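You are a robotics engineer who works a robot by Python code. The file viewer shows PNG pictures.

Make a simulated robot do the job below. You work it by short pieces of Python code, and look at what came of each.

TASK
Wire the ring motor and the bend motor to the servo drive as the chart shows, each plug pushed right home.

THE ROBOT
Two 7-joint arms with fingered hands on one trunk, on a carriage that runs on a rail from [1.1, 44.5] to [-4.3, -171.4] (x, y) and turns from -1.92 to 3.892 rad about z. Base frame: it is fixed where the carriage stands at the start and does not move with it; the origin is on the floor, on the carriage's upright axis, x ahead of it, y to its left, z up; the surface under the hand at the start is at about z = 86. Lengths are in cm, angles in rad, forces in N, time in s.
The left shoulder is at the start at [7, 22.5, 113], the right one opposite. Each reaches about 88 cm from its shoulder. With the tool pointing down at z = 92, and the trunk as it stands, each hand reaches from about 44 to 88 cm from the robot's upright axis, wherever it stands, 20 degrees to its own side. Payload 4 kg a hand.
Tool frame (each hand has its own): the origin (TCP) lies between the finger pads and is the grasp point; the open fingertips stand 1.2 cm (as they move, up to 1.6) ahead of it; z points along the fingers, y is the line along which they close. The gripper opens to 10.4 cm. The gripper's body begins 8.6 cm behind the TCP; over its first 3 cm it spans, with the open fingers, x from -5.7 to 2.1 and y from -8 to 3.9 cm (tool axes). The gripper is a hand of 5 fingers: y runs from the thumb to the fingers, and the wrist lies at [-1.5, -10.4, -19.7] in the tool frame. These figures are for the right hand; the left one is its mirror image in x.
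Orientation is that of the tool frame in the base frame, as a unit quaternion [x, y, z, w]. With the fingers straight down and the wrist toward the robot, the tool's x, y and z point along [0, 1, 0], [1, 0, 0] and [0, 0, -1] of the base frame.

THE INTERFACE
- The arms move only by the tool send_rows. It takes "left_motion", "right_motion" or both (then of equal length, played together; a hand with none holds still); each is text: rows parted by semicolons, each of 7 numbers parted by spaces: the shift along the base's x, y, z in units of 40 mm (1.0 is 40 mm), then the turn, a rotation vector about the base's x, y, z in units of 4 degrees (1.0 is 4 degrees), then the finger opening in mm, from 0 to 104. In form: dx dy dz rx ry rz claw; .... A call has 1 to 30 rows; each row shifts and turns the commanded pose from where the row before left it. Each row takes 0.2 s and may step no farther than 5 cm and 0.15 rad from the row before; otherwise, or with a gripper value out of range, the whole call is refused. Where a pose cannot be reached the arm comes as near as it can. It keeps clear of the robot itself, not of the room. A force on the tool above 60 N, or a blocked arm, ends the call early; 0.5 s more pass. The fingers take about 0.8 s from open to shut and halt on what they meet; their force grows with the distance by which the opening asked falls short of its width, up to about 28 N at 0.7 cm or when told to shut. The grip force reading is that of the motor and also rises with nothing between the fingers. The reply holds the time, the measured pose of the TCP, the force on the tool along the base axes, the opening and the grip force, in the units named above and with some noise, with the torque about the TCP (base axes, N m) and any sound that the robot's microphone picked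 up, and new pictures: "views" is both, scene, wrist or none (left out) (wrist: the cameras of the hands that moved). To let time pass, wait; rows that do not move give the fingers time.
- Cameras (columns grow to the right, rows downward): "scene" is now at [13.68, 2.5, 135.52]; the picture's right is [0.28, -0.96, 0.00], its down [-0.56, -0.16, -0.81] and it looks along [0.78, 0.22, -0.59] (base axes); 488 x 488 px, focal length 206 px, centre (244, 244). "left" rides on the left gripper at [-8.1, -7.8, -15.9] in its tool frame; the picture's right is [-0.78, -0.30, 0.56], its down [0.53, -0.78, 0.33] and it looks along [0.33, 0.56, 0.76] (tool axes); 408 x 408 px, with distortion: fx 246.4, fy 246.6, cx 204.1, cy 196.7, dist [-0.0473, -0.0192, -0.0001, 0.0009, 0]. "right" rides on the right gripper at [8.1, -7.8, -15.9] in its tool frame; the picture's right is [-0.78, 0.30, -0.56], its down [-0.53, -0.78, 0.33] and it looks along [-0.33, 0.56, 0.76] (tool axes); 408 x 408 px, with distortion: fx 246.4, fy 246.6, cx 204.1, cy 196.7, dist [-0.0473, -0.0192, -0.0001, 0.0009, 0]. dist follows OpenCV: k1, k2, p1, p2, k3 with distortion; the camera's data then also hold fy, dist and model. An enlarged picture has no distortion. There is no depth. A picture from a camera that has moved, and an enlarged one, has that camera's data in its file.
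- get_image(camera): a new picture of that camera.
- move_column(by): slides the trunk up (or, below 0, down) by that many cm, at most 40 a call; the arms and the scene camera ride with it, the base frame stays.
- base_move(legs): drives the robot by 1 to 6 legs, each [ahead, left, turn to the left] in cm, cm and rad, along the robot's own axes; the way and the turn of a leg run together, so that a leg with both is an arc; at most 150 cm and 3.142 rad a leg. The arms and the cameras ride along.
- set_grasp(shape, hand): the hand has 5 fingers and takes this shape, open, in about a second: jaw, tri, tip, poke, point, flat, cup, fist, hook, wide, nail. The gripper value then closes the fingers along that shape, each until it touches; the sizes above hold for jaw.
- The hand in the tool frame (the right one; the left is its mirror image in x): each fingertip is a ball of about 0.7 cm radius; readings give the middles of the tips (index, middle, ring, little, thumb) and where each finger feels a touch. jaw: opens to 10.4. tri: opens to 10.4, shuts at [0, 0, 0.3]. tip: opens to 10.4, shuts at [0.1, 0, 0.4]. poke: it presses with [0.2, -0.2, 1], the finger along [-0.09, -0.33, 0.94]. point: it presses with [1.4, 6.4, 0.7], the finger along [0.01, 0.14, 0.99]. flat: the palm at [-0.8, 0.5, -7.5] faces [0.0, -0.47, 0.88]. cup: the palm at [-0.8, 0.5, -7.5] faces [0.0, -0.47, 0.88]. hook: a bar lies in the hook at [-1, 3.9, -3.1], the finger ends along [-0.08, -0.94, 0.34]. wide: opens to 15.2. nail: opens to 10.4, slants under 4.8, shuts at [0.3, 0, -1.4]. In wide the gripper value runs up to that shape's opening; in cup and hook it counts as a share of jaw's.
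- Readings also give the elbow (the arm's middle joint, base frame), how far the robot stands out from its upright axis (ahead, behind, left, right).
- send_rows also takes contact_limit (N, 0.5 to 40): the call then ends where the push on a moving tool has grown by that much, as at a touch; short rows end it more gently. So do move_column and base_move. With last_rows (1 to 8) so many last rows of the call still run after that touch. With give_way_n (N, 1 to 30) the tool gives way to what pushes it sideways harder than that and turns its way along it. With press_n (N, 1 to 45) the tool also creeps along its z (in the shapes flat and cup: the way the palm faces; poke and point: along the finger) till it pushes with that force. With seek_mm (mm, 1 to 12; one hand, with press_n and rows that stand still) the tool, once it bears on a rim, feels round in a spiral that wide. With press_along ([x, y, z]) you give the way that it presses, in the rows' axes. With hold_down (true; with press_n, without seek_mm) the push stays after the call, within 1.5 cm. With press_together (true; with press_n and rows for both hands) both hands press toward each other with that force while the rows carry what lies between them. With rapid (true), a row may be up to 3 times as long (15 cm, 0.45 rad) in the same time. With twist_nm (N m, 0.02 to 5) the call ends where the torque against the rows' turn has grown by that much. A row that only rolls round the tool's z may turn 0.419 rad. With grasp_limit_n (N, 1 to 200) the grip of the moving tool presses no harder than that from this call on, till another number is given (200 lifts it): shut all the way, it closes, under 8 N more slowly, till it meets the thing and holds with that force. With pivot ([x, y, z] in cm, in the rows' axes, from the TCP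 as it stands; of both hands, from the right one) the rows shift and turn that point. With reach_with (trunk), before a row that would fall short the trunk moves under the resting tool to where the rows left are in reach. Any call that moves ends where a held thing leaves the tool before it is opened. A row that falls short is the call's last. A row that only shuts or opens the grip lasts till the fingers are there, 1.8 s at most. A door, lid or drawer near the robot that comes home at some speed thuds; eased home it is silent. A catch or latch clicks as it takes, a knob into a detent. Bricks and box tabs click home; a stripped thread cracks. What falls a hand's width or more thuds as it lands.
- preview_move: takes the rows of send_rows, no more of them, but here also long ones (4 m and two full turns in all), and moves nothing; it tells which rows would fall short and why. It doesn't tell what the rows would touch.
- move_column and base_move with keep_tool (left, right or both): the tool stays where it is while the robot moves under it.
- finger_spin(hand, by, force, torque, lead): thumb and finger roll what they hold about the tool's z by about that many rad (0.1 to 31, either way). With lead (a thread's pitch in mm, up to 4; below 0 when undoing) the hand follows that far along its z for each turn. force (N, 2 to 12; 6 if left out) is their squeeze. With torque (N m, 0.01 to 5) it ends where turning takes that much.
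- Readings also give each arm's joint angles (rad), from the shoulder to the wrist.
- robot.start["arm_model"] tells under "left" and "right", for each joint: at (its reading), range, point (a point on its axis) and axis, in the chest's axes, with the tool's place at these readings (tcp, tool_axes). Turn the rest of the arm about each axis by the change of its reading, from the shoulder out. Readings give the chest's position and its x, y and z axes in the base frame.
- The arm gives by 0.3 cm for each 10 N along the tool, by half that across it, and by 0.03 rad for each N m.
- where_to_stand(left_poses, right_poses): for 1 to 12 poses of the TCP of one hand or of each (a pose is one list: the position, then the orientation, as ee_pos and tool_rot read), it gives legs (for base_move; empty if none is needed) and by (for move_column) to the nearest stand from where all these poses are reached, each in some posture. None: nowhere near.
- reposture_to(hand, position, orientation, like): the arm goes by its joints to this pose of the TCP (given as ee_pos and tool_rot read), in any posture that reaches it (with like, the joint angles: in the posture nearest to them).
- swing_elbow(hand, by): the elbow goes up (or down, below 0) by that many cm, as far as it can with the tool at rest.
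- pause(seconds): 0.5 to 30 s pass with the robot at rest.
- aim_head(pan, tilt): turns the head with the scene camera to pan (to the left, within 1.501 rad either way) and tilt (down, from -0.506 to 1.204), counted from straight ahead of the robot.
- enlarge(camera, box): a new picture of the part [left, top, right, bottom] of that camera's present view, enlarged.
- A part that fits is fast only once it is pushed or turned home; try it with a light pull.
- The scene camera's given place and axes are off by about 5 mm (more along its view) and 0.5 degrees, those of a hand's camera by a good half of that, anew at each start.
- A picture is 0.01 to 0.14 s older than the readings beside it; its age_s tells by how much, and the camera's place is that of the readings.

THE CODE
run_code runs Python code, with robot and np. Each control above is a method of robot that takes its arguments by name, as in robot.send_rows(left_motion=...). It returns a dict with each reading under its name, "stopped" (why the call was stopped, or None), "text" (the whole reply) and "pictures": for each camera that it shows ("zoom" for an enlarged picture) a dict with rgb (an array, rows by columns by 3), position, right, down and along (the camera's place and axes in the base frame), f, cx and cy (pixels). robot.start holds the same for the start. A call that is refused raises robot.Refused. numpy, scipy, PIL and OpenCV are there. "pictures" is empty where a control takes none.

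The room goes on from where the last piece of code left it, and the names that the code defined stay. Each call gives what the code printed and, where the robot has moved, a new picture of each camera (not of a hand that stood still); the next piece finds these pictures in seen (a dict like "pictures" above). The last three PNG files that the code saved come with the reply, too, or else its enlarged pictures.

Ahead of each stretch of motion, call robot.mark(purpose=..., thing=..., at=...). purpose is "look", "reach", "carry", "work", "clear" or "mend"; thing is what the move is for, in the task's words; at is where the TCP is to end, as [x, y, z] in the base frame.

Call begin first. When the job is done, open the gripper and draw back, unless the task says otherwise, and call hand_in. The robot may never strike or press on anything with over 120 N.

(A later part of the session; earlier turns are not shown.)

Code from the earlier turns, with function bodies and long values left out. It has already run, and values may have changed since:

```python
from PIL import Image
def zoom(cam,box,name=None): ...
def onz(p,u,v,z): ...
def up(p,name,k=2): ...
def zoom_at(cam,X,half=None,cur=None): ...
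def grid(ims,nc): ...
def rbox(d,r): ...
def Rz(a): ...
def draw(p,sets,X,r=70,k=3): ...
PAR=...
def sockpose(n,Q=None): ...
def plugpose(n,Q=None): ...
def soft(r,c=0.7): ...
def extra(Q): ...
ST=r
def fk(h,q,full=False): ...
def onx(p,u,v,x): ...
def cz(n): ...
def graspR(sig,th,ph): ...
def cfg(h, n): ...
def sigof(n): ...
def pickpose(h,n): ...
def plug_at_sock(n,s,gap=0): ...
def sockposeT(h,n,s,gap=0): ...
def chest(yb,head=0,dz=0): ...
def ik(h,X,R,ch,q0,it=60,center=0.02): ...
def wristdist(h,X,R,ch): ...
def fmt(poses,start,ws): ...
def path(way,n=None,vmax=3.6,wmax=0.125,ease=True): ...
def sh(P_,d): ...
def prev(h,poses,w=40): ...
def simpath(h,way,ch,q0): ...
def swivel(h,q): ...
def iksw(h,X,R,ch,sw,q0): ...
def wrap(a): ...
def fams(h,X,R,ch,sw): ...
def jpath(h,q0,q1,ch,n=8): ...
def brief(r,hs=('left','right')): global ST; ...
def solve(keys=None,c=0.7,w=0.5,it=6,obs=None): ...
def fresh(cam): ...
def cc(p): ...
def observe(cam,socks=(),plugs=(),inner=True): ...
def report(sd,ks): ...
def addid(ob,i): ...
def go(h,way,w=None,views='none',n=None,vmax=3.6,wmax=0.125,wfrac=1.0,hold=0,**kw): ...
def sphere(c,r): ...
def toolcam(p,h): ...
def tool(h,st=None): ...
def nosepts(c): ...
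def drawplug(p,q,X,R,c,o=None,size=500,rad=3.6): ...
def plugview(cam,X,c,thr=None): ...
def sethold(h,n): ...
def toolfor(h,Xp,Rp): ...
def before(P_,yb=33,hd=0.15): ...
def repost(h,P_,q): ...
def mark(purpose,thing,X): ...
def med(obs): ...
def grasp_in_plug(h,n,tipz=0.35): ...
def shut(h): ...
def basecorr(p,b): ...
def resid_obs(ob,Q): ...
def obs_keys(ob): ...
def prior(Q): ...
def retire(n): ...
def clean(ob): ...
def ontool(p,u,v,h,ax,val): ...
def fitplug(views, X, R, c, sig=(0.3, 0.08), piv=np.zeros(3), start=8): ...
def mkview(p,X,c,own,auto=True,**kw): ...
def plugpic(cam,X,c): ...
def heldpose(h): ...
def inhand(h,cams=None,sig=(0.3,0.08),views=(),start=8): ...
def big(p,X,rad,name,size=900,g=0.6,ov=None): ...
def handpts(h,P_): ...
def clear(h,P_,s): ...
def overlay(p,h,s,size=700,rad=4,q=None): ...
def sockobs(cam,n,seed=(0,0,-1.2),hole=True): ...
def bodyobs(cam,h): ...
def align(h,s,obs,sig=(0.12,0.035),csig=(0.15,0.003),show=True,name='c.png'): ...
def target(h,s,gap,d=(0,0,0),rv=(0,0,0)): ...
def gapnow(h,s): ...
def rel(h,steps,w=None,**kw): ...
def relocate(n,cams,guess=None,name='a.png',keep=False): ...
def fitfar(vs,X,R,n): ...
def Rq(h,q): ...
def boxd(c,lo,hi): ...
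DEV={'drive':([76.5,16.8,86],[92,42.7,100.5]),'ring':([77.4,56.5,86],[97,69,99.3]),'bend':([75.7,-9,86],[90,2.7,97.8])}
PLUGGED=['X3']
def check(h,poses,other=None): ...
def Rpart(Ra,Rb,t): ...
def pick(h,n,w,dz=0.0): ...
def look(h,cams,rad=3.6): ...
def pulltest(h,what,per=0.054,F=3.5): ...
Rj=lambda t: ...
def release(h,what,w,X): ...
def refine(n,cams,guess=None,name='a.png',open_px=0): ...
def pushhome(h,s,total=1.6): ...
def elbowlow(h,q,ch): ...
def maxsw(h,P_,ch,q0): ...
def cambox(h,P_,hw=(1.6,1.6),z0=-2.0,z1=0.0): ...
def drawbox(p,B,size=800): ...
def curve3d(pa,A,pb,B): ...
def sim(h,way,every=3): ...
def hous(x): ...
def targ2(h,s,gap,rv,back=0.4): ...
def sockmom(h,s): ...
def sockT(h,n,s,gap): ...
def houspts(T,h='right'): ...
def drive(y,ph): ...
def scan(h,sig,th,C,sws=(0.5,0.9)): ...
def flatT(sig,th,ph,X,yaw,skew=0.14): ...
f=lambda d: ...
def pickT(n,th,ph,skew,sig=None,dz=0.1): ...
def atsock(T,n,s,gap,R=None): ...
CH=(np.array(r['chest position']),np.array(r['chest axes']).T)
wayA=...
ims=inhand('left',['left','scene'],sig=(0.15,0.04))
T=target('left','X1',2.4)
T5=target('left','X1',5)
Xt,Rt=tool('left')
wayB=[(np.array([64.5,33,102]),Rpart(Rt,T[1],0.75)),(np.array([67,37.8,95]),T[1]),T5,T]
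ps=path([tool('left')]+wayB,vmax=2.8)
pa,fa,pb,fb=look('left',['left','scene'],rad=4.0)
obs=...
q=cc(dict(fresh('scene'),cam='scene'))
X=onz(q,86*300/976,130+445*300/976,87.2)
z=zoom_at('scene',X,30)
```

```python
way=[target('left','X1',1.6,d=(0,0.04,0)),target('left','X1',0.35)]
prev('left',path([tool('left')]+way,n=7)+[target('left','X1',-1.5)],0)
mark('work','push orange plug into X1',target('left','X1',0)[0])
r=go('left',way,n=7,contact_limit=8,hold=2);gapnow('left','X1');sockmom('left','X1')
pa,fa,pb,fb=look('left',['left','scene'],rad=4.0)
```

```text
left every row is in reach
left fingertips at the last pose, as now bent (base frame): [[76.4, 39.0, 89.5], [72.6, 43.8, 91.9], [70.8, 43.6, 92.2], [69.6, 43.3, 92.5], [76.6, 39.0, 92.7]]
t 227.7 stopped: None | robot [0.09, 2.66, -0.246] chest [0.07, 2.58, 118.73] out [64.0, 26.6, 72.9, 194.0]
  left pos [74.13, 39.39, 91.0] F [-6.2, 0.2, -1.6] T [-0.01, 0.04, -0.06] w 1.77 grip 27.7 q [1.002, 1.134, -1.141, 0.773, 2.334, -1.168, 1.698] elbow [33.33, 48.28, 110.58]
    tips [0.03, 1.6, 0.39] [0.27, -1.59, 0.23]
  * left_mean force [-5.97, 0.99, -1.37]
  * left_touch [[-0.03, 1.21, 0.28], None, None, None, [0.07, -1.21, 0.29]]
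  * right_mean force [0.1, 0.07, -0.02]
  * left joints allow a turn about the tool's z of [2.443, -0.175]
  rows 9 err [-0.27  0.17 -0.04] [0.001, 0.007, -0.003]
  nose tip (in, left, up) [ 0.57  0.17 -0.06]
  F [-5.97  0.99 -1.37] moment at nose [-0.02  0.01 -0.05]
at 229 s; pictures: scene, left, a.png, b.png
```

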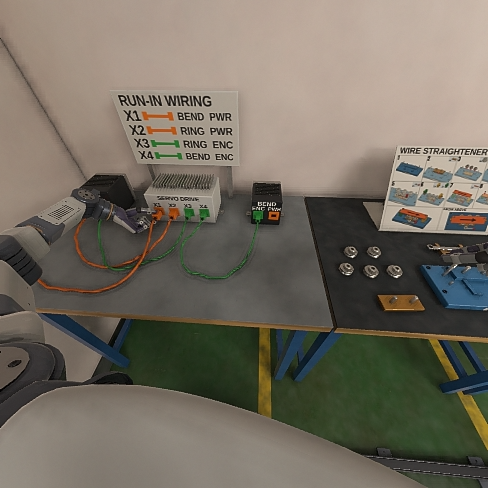

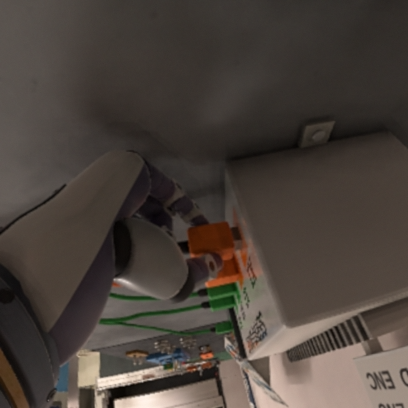

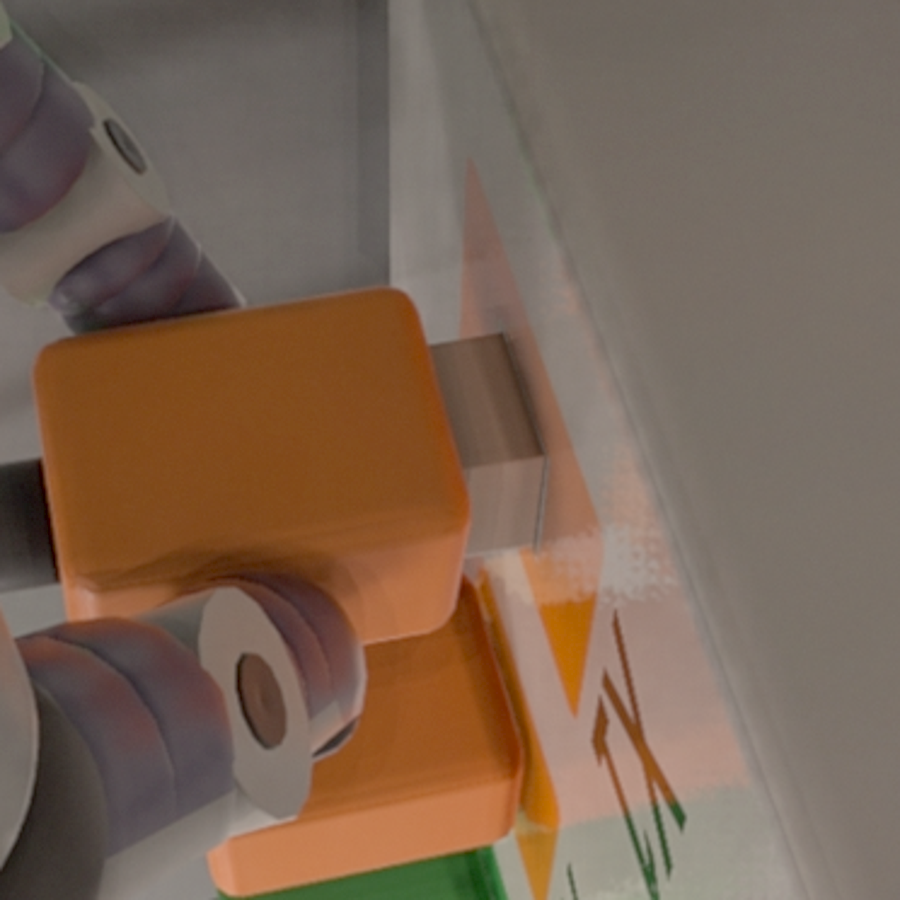

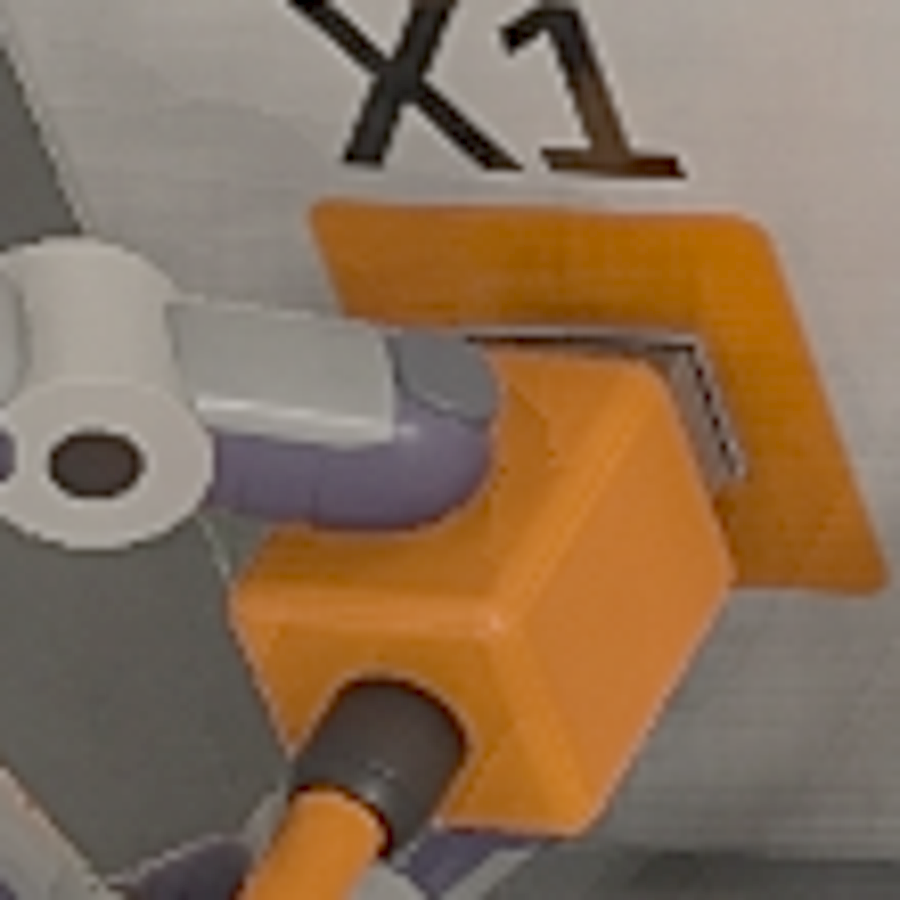

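```python
r=pushhome('left','X1',1.7);sockmom('left','X1')
print(round(boxd(houspts(tool('left'),'left'),*map(np.array,DEV['ring'])).min(),1))
pa,fa,pb,fb=look('left',['left','scene'],rad=4.0)
```

```text
t 230.7 stopped: None | robot [0.09, 2.66, -0.246] chest [-0.19, 2.68, 118.66] out [64.7, 26.6, 73.4, 194.0]
  left pos [75.11, 39.63, 90.97] F [-21.5, 3.4, 0.5] T [-0.18, 0.15, -0.1] w 1.73 grip 27.6 q [1.047, 1.061, -1.14, 0.635, 2.306, -1.234, 1.665] elbow [35.13, 46.49, 110.27]
    tips [0.02, 1.74, 0.45] [0.62, -1.52, 0.16]
  * left_mean force [-22.0, 2.99, 0.34]
  * left_touch [[0.08, 1.3, 0.29], None, None, None, [0.6, -1.02, 0.15]]
  * right_mean force [-0.28, -0.35, 0.04]
  * left joints allow a turn about the tool's z of [2.269, -0.175]
  nose tip (in, left, up) [ 1.56  0.35 -0.1 ]
  F [-22.     2.99   0.34] moment at nose [-0.17  0.2   0.04]
1.2
at 231 s; pictures: scene, left, a.png, b.png
```

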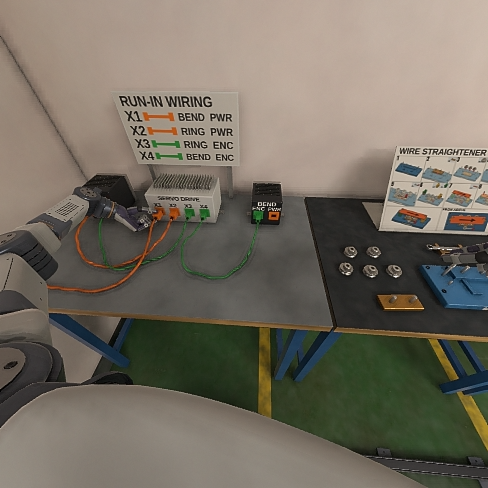

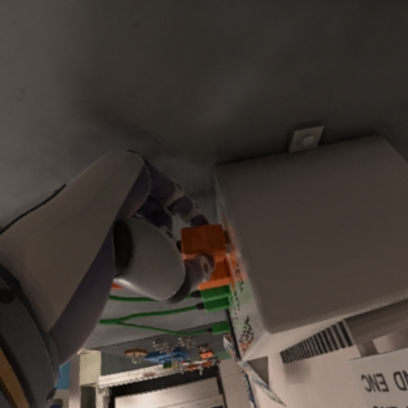

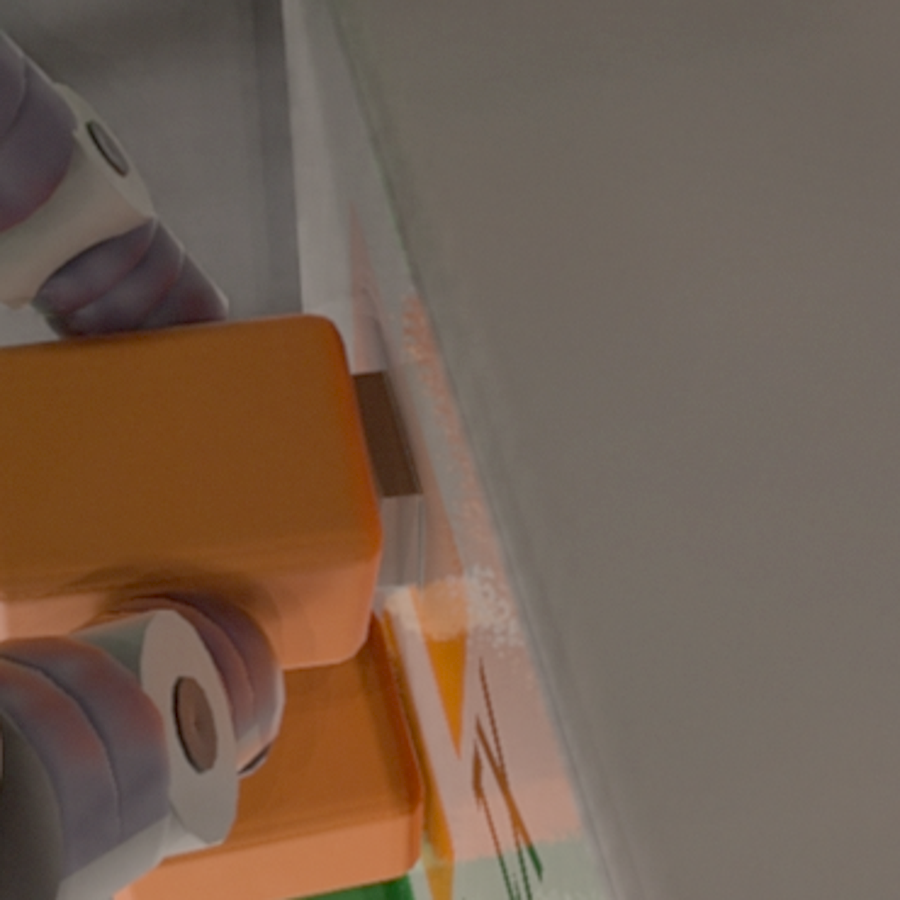

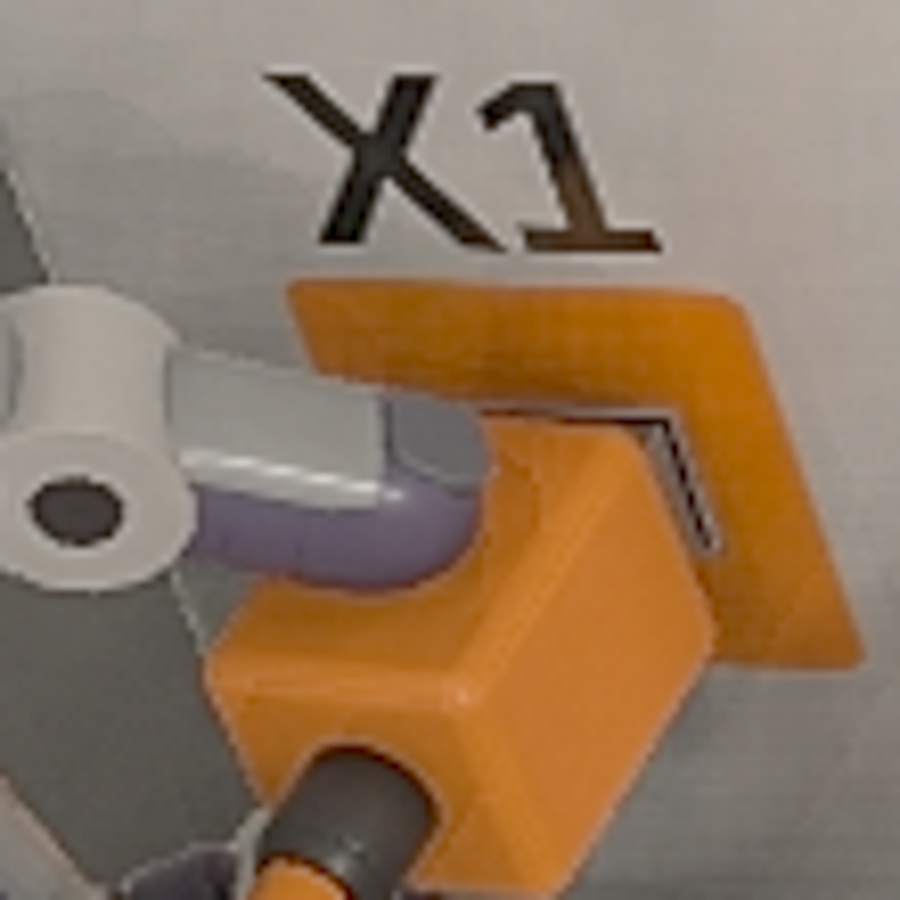

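```python
n=6
rows='; '.join(['%.4f %.4f %.4f %.3f %.3f %.3f 0'%(0.55/4/n,0.1/4/n,0.45/4/n,-1.5/4/n,2.0/4/n,1.0/4/n)]*n+['0 0 0 0 0 0 0']*3)
print(robot.preview_move(left_motion=rows)['text'])
r=robot.send_rows(left_motion=rows,contact_limit=9,views='none');brief(r,['left']);gapnow('left','X1');sockmom('left','X1')
print(round(boxd(houspts(tool('left'),'left'),*map(np.array,DEV['ring'])).min(),1))
pa,fa,pb,fb=look('left',['left','scene'],rad=4.0)
```

```text
every row is in reach
left fingertips at the last pose, as now bent (base frame): [[76.6, 39.0, 89.7], [72.9, 43.9, 92.3], [71.1, 43.6, 92.7], [69.9, 43.3, 93.0], [76.2, 38.8, 93.0]]
t 232.7 stopped: None | robot [0.09, 2.66, -0.246] chest [-0.18, 2.68, 118.66] out [64.9, 26.6, 73.8, 194.0]
  left pos [75.43, 39.69, 91.26] F [-24.6, 1.2, -1.9] T [-0.09, 0.22, -0.07] w 1.78 grip 28.1 q [1.08, 1.023, -1.143, 0.557, 2.292, -1.292, 1.686] elbow [36.25, 45.76, 110.25]
    tips [-0.11, 1.76, 0.43] [1.05, -1.19, 0.0]
  * left_mean force [-24.49, 1.61, -3.2]
  * left_touch [[0.07, 1.48, 0.37], None, None, None, [0.91, -0.78, 0.09]]
  * right_mean force [0.09, -0.14, -0.11]
  * left joints allow a turn about the tool's z of [2.269, 0.0]
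  nose tip (in, left, up) [ 1.97  0.48 -0.01]
  F [-24.49   1.61  -3.2 ] moment at nose [-0.12  0.16  0.15]
0.6
at 233 s; pictures: scene, left, a.png, b.png
```

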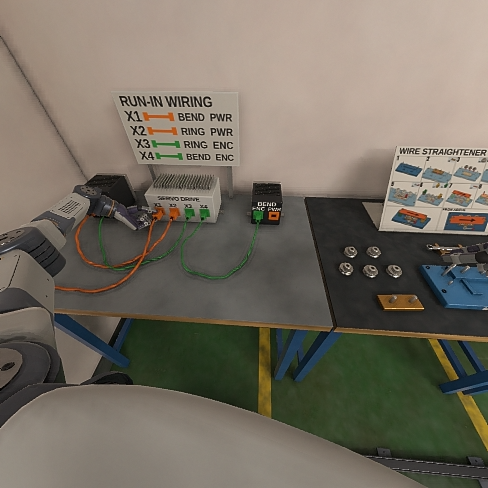

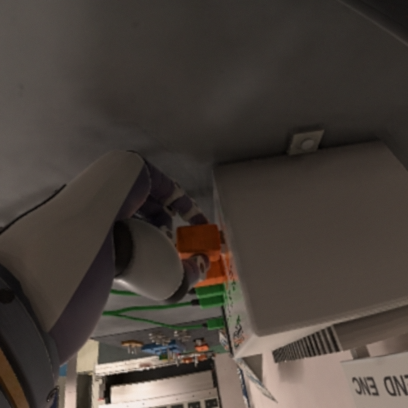

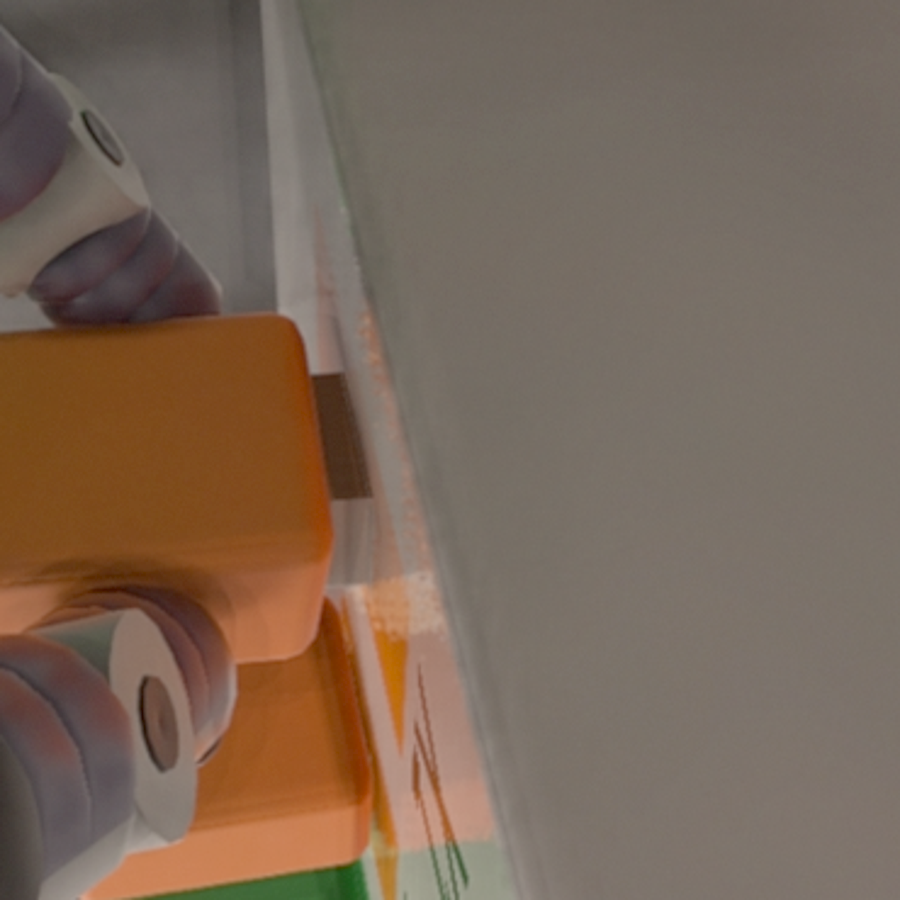

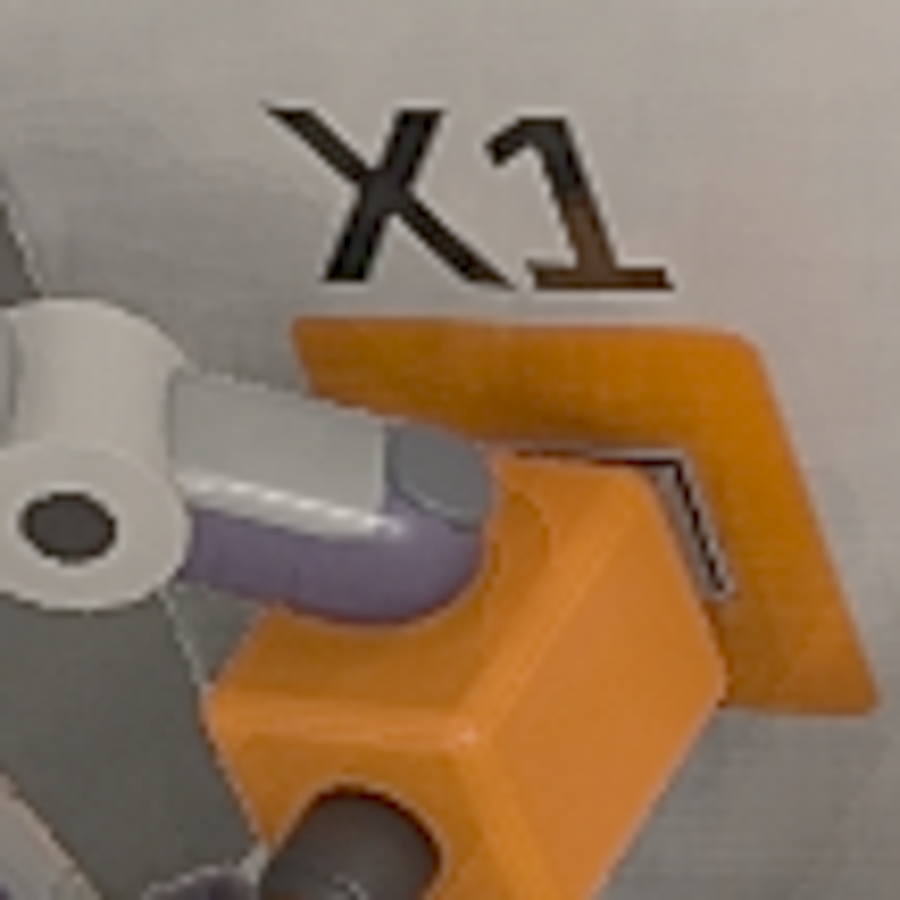

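```python
n=6
rows='; '.join(['%.4f %.4f %.4f %.3f %.3f %.3f 0'%(0.55/4/n,-0.28/4/n,0.1/4/n,-1.5/4/n,0.5/4/n,2.5/4/n)]*n+['0 0 0 0 0 0 0']*3)
print(robot.preview_move(left_motion=rows)['text'])
r=robot.send_rows(left_motion=rows,contact_limit=9,views='none');brief(r,['left']);gapnow('left','X1');sockmom('left','X1')
print(round(boxd(houspts(tool('left'),'left'),*map(np.array,DEV['ring'])).min(),1))
pa,fa,pb,fb=look('left',['left','scene'],rad=4.0)
```

```text
every row is in reach
left fingertips at the last pose, as now bent (base frame): [[77.1, 38.7, 89.8], [73.2, 43.4, 92.4], [71.5, 43.1, 92.7], [70.3, 42.7, 93.1], [76.5, 38.5, 92.9]]
t 234.7 stopped: None | robot [0.09, 2.67, -0.246] chest [-0.3, 2.67, 118.63] out [65.3, 26.6, 73.6, 194.0]
  left pos [75.85, 39.68, 91.26] F [-28.1, 4.5, -4.6] T [-0.05, 0.28, -0.14] w 1.87 grip 27.9 q [1.066, 1.03, -1.131, 0.579, 2.304, -1.26, 1.737] elbow [36.07, 45.77, 110.32]
    tips [-0.03, 1.89, 0.41] [1.22, -0.99, -0.1]
  * left_mean force [-27.74, 4.93, -3.68]
  * left_touch [[0.07, 1.61, 0.41], None, None, None, [1.23, -0.57, -0.04]]
  * right_mean force [0.23, -0.33, -0.23]
  * left joints allow a turn about the tool's z of [2.443, 0.0]
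  nose tip (in, left, up) [2.42 0.65 0.17]
  F [-27.74   4.93  -3.68] moment at nose [-0.1   0.17  0.07]
1.0
at 235 s; pictures: scene, left, a.png, b.png
```

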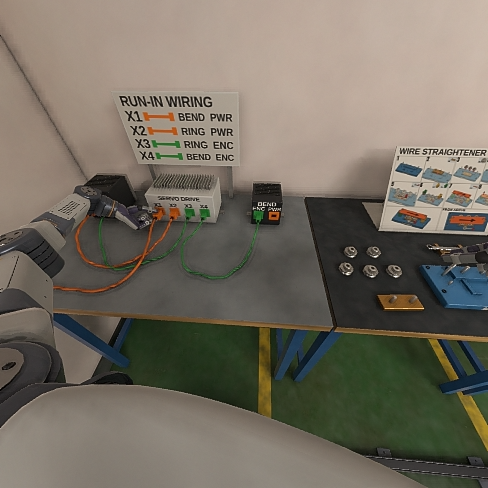

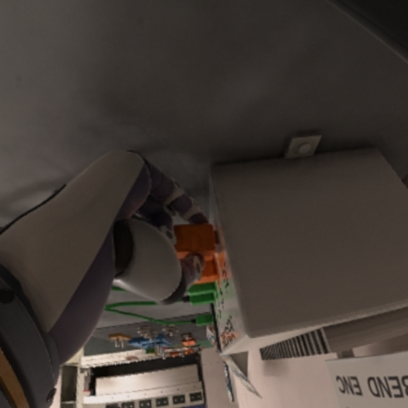

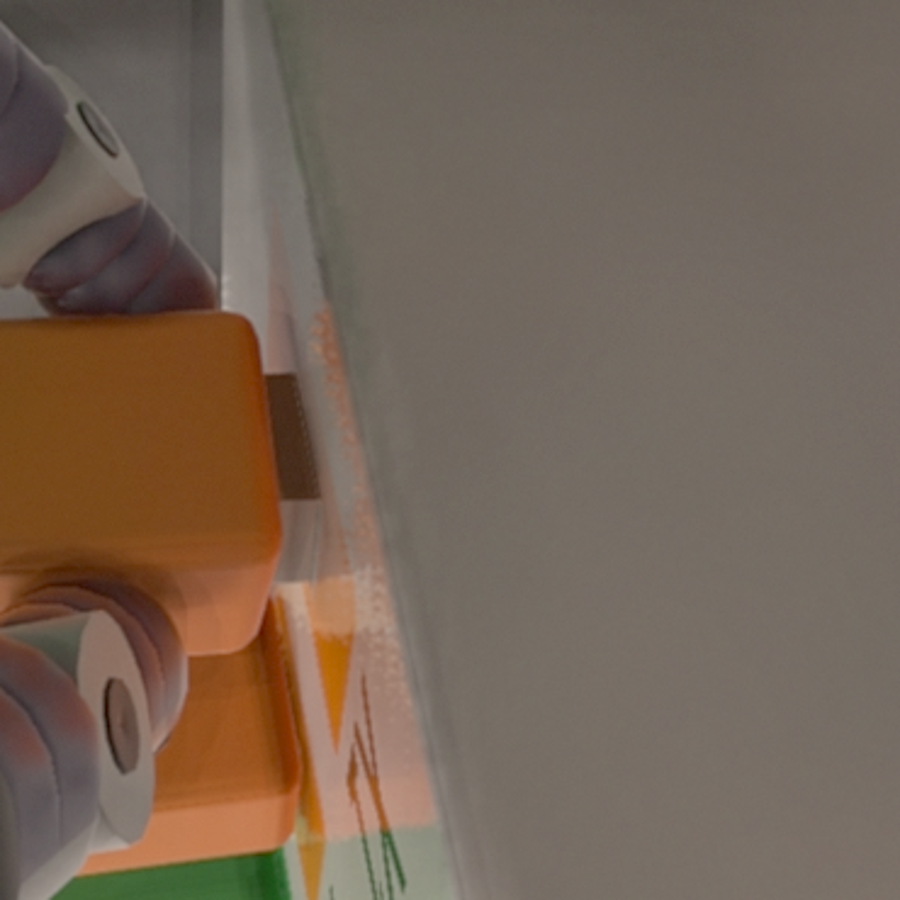

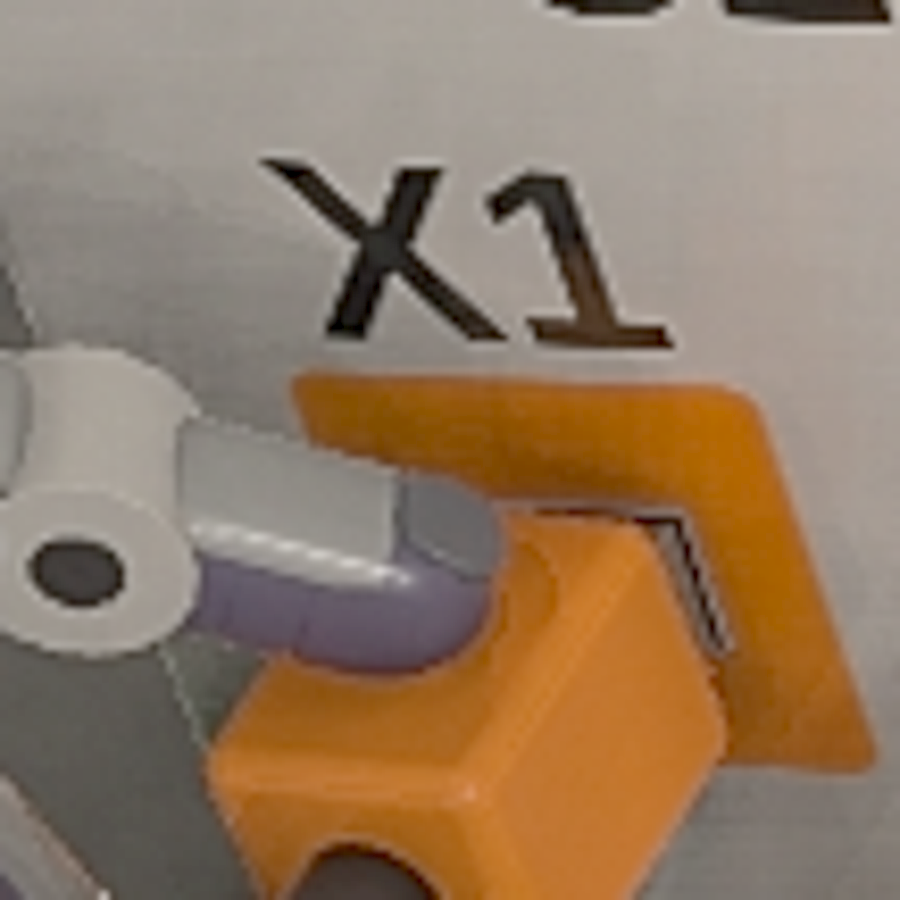

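```python
n=6
rows='; '.join(['%.4f %.4f %.4f %.3f %.3f %.3f 0'%(0.0,0.05/4/n,0.8/4/n,0,0,0)]*n+['0 0 0 0 0 0 0']*3)
print(robot.preview_move(left_motion=rows)['text'])
r=robot.send_rows(left_motion=rows,contact_limit=10,views='none');brief(r,['left']);gapnow('left','X1');sockmom('left','X1')
print(round(boxd(houspts(tool('left'),'left'),*map(np.array,DEV['ring'])).min(),1))
pa,fa,pb,fb=look('left',['left','scene'],rad=4.6)
```

```text
every row is in reach
left fingertips at the last pose, as now bent (base frame): [[77.1, 38.7, 90.4], [73.2, 43.5, 93.1], [71.5, 43.1, 93.5], [70.3, 42.8, 93.9], [76.1, 38.4, 93.5]]
t 236.7 stopped: None | robot [0.09, 2.66, -0.246] chest [0.02, 2.73, 118.54] out [65.6, 26.6, 73.4, 194.0]
  left pos [76.23, 39.45, 91.69] F [-19.8, 1.5, -9.1] T [0.14, 0.27, -0.03] w 1.98 grip 28.1 q [1.077, 1.04, -1.134, 0.604, 2.292, -1.253, 1.761] elbow [35.83, 45.94, 110.64]
    tips [0.11, 2.37, 0.35] [1.08, -0.8, -0.2]
  * left_mean force [-20.15, 1.71, -8.94]
  * left_touch [[0.07, 1.9, 0.39], None, None, None, [1.07, -0.22, -0.13]]
  * right_mean force [-0.11, 0.18, -0.22]
  * left joints allow a turn about the tool's z of [2.443, 0.0]
  * heard snap
  nose tip (in, left, up) [2.83 0.61 0.59]
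  F [-20.15   1.71  -8.94] moment at nose [0.04 0.05 0.14]
0.6
at 237 s; pictures: scene, left, a.png, b.png
```

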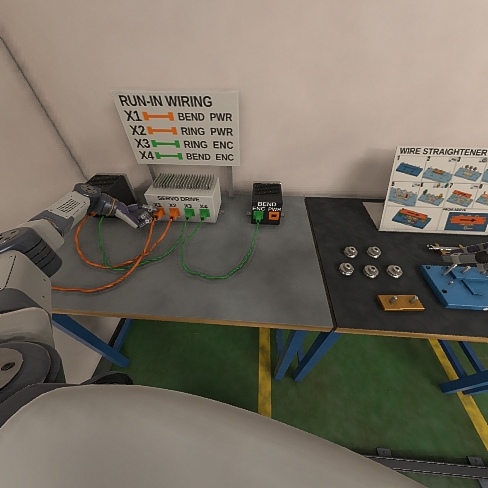

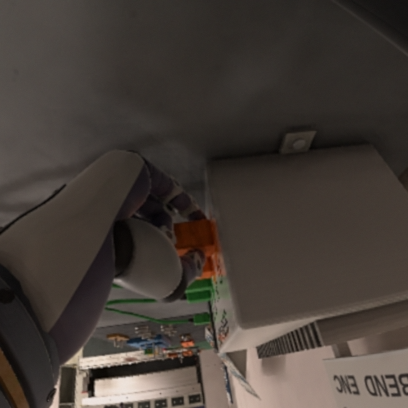

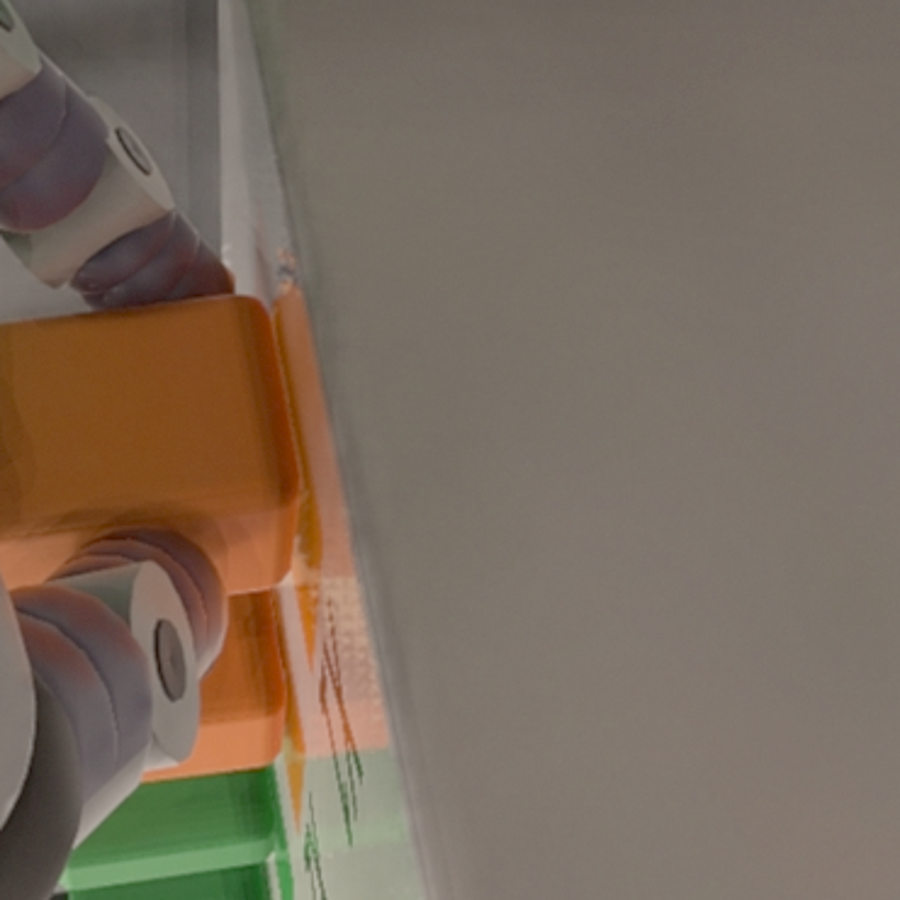

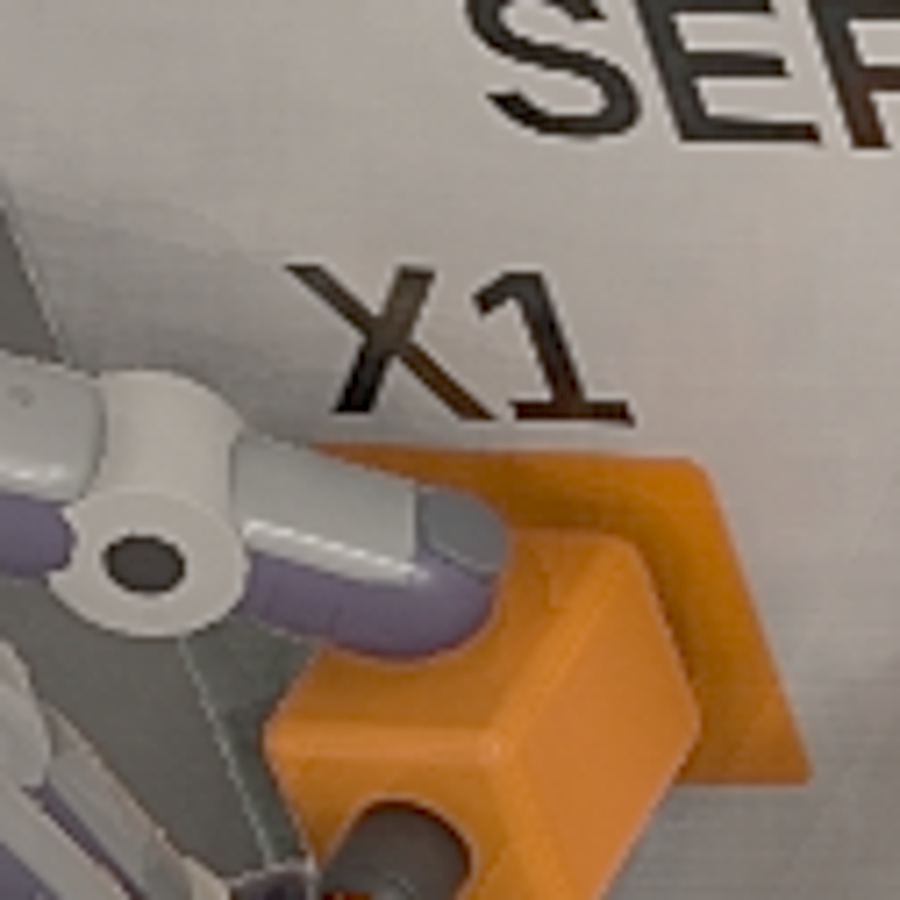

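```python
mark('work','light pull on orange plug in X1',tool('left')[0]-[0.6,0,0.3])
d=(20.15+3.5)*0.06
r=rel('left',[(-d*k,0,-0.55*k) for k in(0.3,0.3,0.25,0.15)]+[(0,0,0)]*3);sockmom('left','X1')
pa,fa,pb,fb=look('left',['left','scene'],rad=4.6)
```

```text
t 238.2 stopped: None | robot [0.09, 2.66, -0.246] chest [0.13, 2.65, 118.61] out [65.4, 26.6, 73.1, 194.0]
  left pos [75.91, 39.31, 91.63] F [1.7, 2.7, -3.8] T [0.07, 0.05, 0.03] w 1.95 grip 28.2 q [1.028, 1.089, -1.115, 0.705, 2.318, -1.192, 1.777] elbow [34.37, 47.43, 110.67]
    tips [-0.09, 2.06, 0.38] [0.82, -1.01, 0.1]
  * left_mean force [1.38, 3.37, -3.59]
  * left_touch [[-0.04, 1.68, 0.34], None, None, None, [0.8, -0.55, -0.01]]
  * right_mean force [-0.52, 0.09, 0.1]
  * left joints allow a turn about the tool's z of [2.443, -0.175]
  F [ 1.38  3.37 -3.59] moment at nose [ 0.03 -0.   -0.03]
at 238 s; pictures: scene, left, a.png, b.png
```

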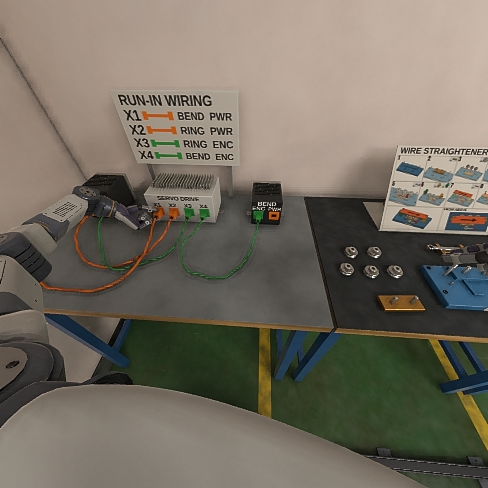

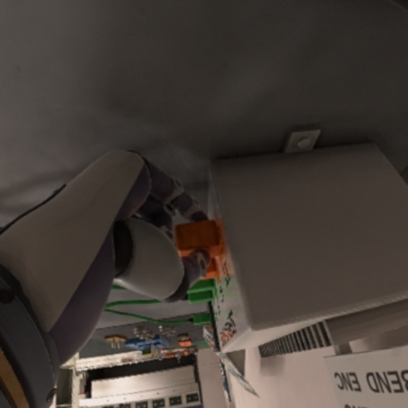

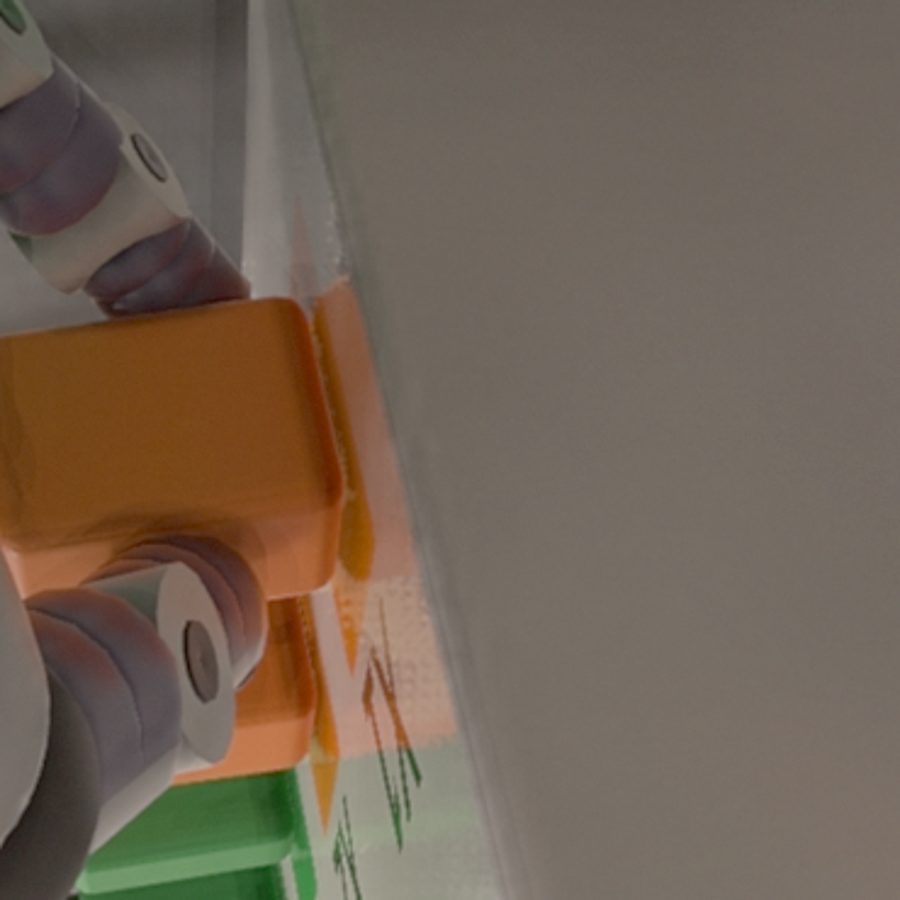

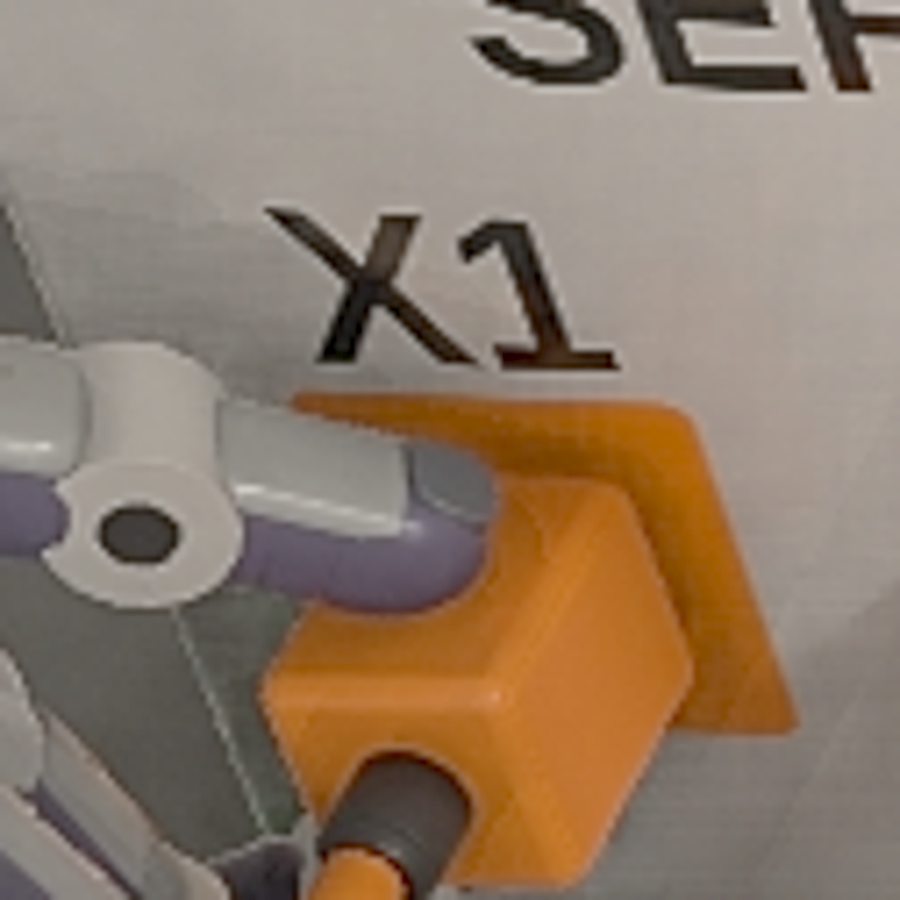

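```python
r=rel('left',[(-0.07,0.06,-0.12),(-0.07,0.06,-0.12)]+[(0,0,0)]*3);sockmom('left','X1')
pa,fa=look('left',['left'],rad=4.6)
print(tool('left'))
```

```text
t 239.5 stopped: None | robot [0.09, 2.66, -0.246] chest [0.14, 2.62, 118.61] out [65.4, 26.6, 73.0, 194.0]
  left pos [75.72, 39.4, 91.48] F [3.1, 2.3, -2.0] T [0.03, 0.02, 0.03] w 1.89 grip 28.0 q [1.019, 1.093, -1.11, 0.71, 2.323, -1.187, 1.773] elbow [34.3, 47.54, 110.24]
    tips [-0.11, 2.02, 0.4] [0.87, -1.1, -0.07]
  * left_mean force [4.15, 2.84, -1.49]
  * left_touch [[-0.1, 1.61, 0.35], None, None, None, [0.86, -0.75, 0.04]]
  * right_mean force [0.12, 0.01, -0.08]
  * left joints allow a turn about the tool's z of [2.443, -0.175]
  F [ 4.15  2.84 -1.49] moment at nose [ 0.01  0.01 -0.04]
(array([75.77, 39.48, 91.21]), array([[-0.82, -0.13,  0.56],
       [-0.56, -0.  , -0.83],
       [ 0.11, -0.99, -0.07]]))
at 240 s; pictures: scene, a.png
```

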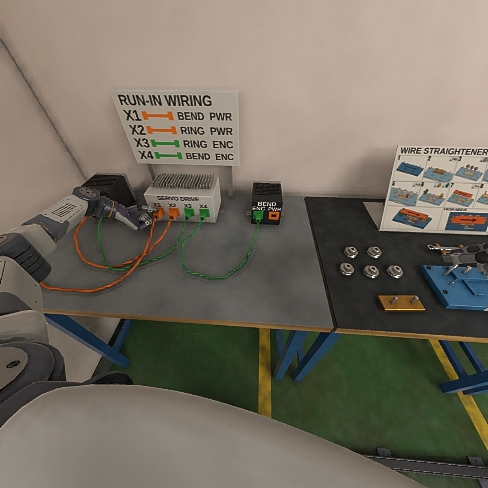

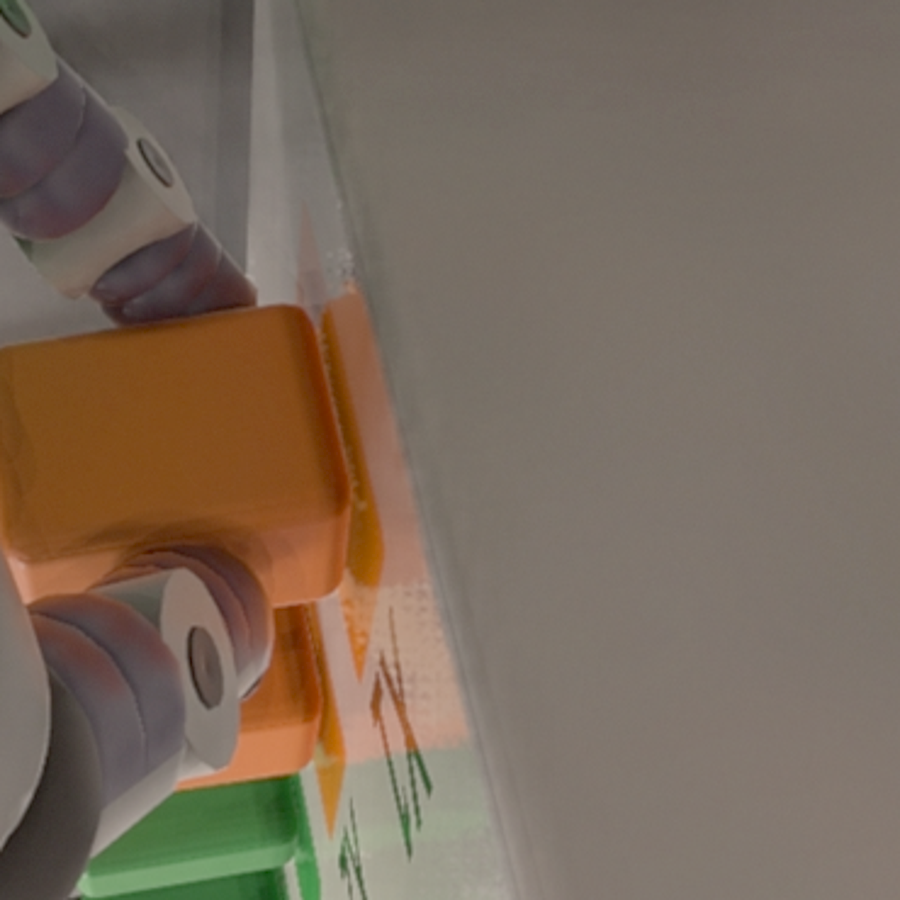

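```python
PLUGGED.append('X1');retire('O2L');PAR['O2L']=np.array([50.5,74.2,1.15])
CH=(np.array(ST['chest position']),np.array(ST['chest axes']).T)
def flatsock(T,n,s,gap):
    X,R=plugpose(n);Xs=plug_at_sock(n,s,gap)[0];Rs=sockpose(s)[1];return (Xs+Rs@R.T@(T[0]-X),Rs@R.T@T[1])
def show(h,nm,T,C,sws=(0.5,0.9,1.3)):
    for sw in sws:
        a,b,e=fams(h,*T,C,sw);print('   ',h,nm,sw,b,'other',a[[4,6]],round(e,2),np.round(C[0]+C[1]@fk(h,a,True)[2][3]),round(wristdist(h,*T,C),1))
TB=pickT('O2L',40,6,0)
show('left','pick B',TB,CH);show('left','flat BP',flatsock(TB,'O2L','BP',-1),CH)
C2=(np.array([-0.2,-10,118.7]),Rz(-0.25));show('left','edge BP',atsock(TB,'O2L','BP',-1),C2)
TA=pickT('O2L',34,6,6);C3=(np.array([0.8,32,118.7]),Rz(0.2))
show('right','pick A',TA,C3);show('right','flat BP',flatsock(TA,'O2L','BP',-1),C3);show('right','edge BP',atsock(TA,'O2L','BP',-1),C3)
print(ST['left_joint angles'],ST['right_joint angles'])
```

```text
left pick B 0.5 [-0.23  0.69  1.16  1.38  1.07 -1.09 -1.54] other [-2.07  1.6 ] 0.0 [13. 46. 94.] 53.5
    left pick B 0.9 [-0.53  0.8   1.05  1.38  1.3  -0.85 -1.42] other [-1.84  1.72] 0.0 [ 9. 50. 99.] 53.5
    left pick B 1.3 [-0.86  0.94  0.98  1.38  1.57 -0.59 -1.37] other [-1.57  1.77] 0.0 [  6.  53. 105.] 53.5
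    left flat BP 0.5 [ 0.8   0.24 -0.46  1.28  0.88 -1.02 -1.3 ] other [-2.26  1.84] 0.0 [39. 24. 97.] 55.3
    left flat BP 0.9 [ 0.95  0.43 -0.83  1.28  1.1  -0.82 -1.13] other [-2.04  2.01] 0.0 [ 41.  29. 101.] 55.3
    left flat BP 1.3 [ 1.18  0.54 -1.27  1.28  1.31 -0.59 -0.99] other [-1.83  2.15] 0.0 [ 44.  31. 108.] 55.3
    left edge BP 0.5 [ 0.98 -0.06 -0.64  0.83 -0.34 -1.68 -1.65] other [2.8 1.5] 0.0 [ 39.  -0. 101.] 62.0
    left edge BP 0.9 [ 1.09  0.04 -1.01  0.83  0.05 -1.71 -1.48] other [-3.1   1.66] 0.0 [ 42.   2. 104.] 62.0
    left edge BP 1.3 [ 1.24  0.1  -1.38  0.83  0.43 -1.67 -1.32] other [-2.71  1.82] 0.0 [ 44.   4. 108.] 62.0
    right pick A 0.5 [ 0.87 -0.74 -1.07  0.57 -0.42 -1.39  2.21] other [ 2.72 -0.93] 0.0 [ 26.  39. 104.] 64.5
    right pick A 0.9 [ 1.01 -0.7  -1.37  0.57 -0.06 -1.42  2.32] other [ 3.08 -0.82] 0.0 [ 28.  38. 106.] 64.5
    right pick A 1.3 [ 1.15 -0.69 -1.66  0.57  0.3  -1.4   2.44] other [-2.84 -0.7 ] 0.0 [ 30.  39. 108.] 64.5
    right flat BP 0.5 [ 0.66  0.47 -0.19  1.35 -0.39 -1.69  1.97] other [ 2.75 -1.17] 0.0 [35.  1. 96.] 54.1
    right flat BP 0.9 [ 0.77  0.69 -0.57  1.35 -0.05 -1.75  2.22] other [ 3.1  -0.92] 0.0 [ 36.  -5. 101.] 54.1
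    right flat BP 1.3 [ 1.01  0.86 -1.06  1.35  0.3  -1.71  2.48] other [-2.84 -0.66] 0.0 [ 37.  -9. 107.] 54.1
    right edge BP 0.5 [ 0.74  0.78  0.07  0.78  1.24 -1.55  1.9 ] other [-1.9  -1.24] 0.0 [ 34.  -9. 102.] 62.5
    right edge BP 0.9 [ 0.77  0.92 -0.32  0.78  1.61 -1.4   1.93] other [-1.53 -1.21] 0.0 [ 33. -12. 105.] 62.5
    right edge BP 1.3 [ 0.91  1.05 -0.81  0.78  1.99 -1.24  1.89] other [-1.15 -1.25] 0.0 [ 33. -14. 109.] 62.5
[1.019, 1.093, -1.11, 0.71, 2.323, -1.187, 1.773] [0.702, 1.412, -0.478, 2.244, 1.119, -1.196, 1.904]
at 240 s; pictures: none, as the robot has not moved
```

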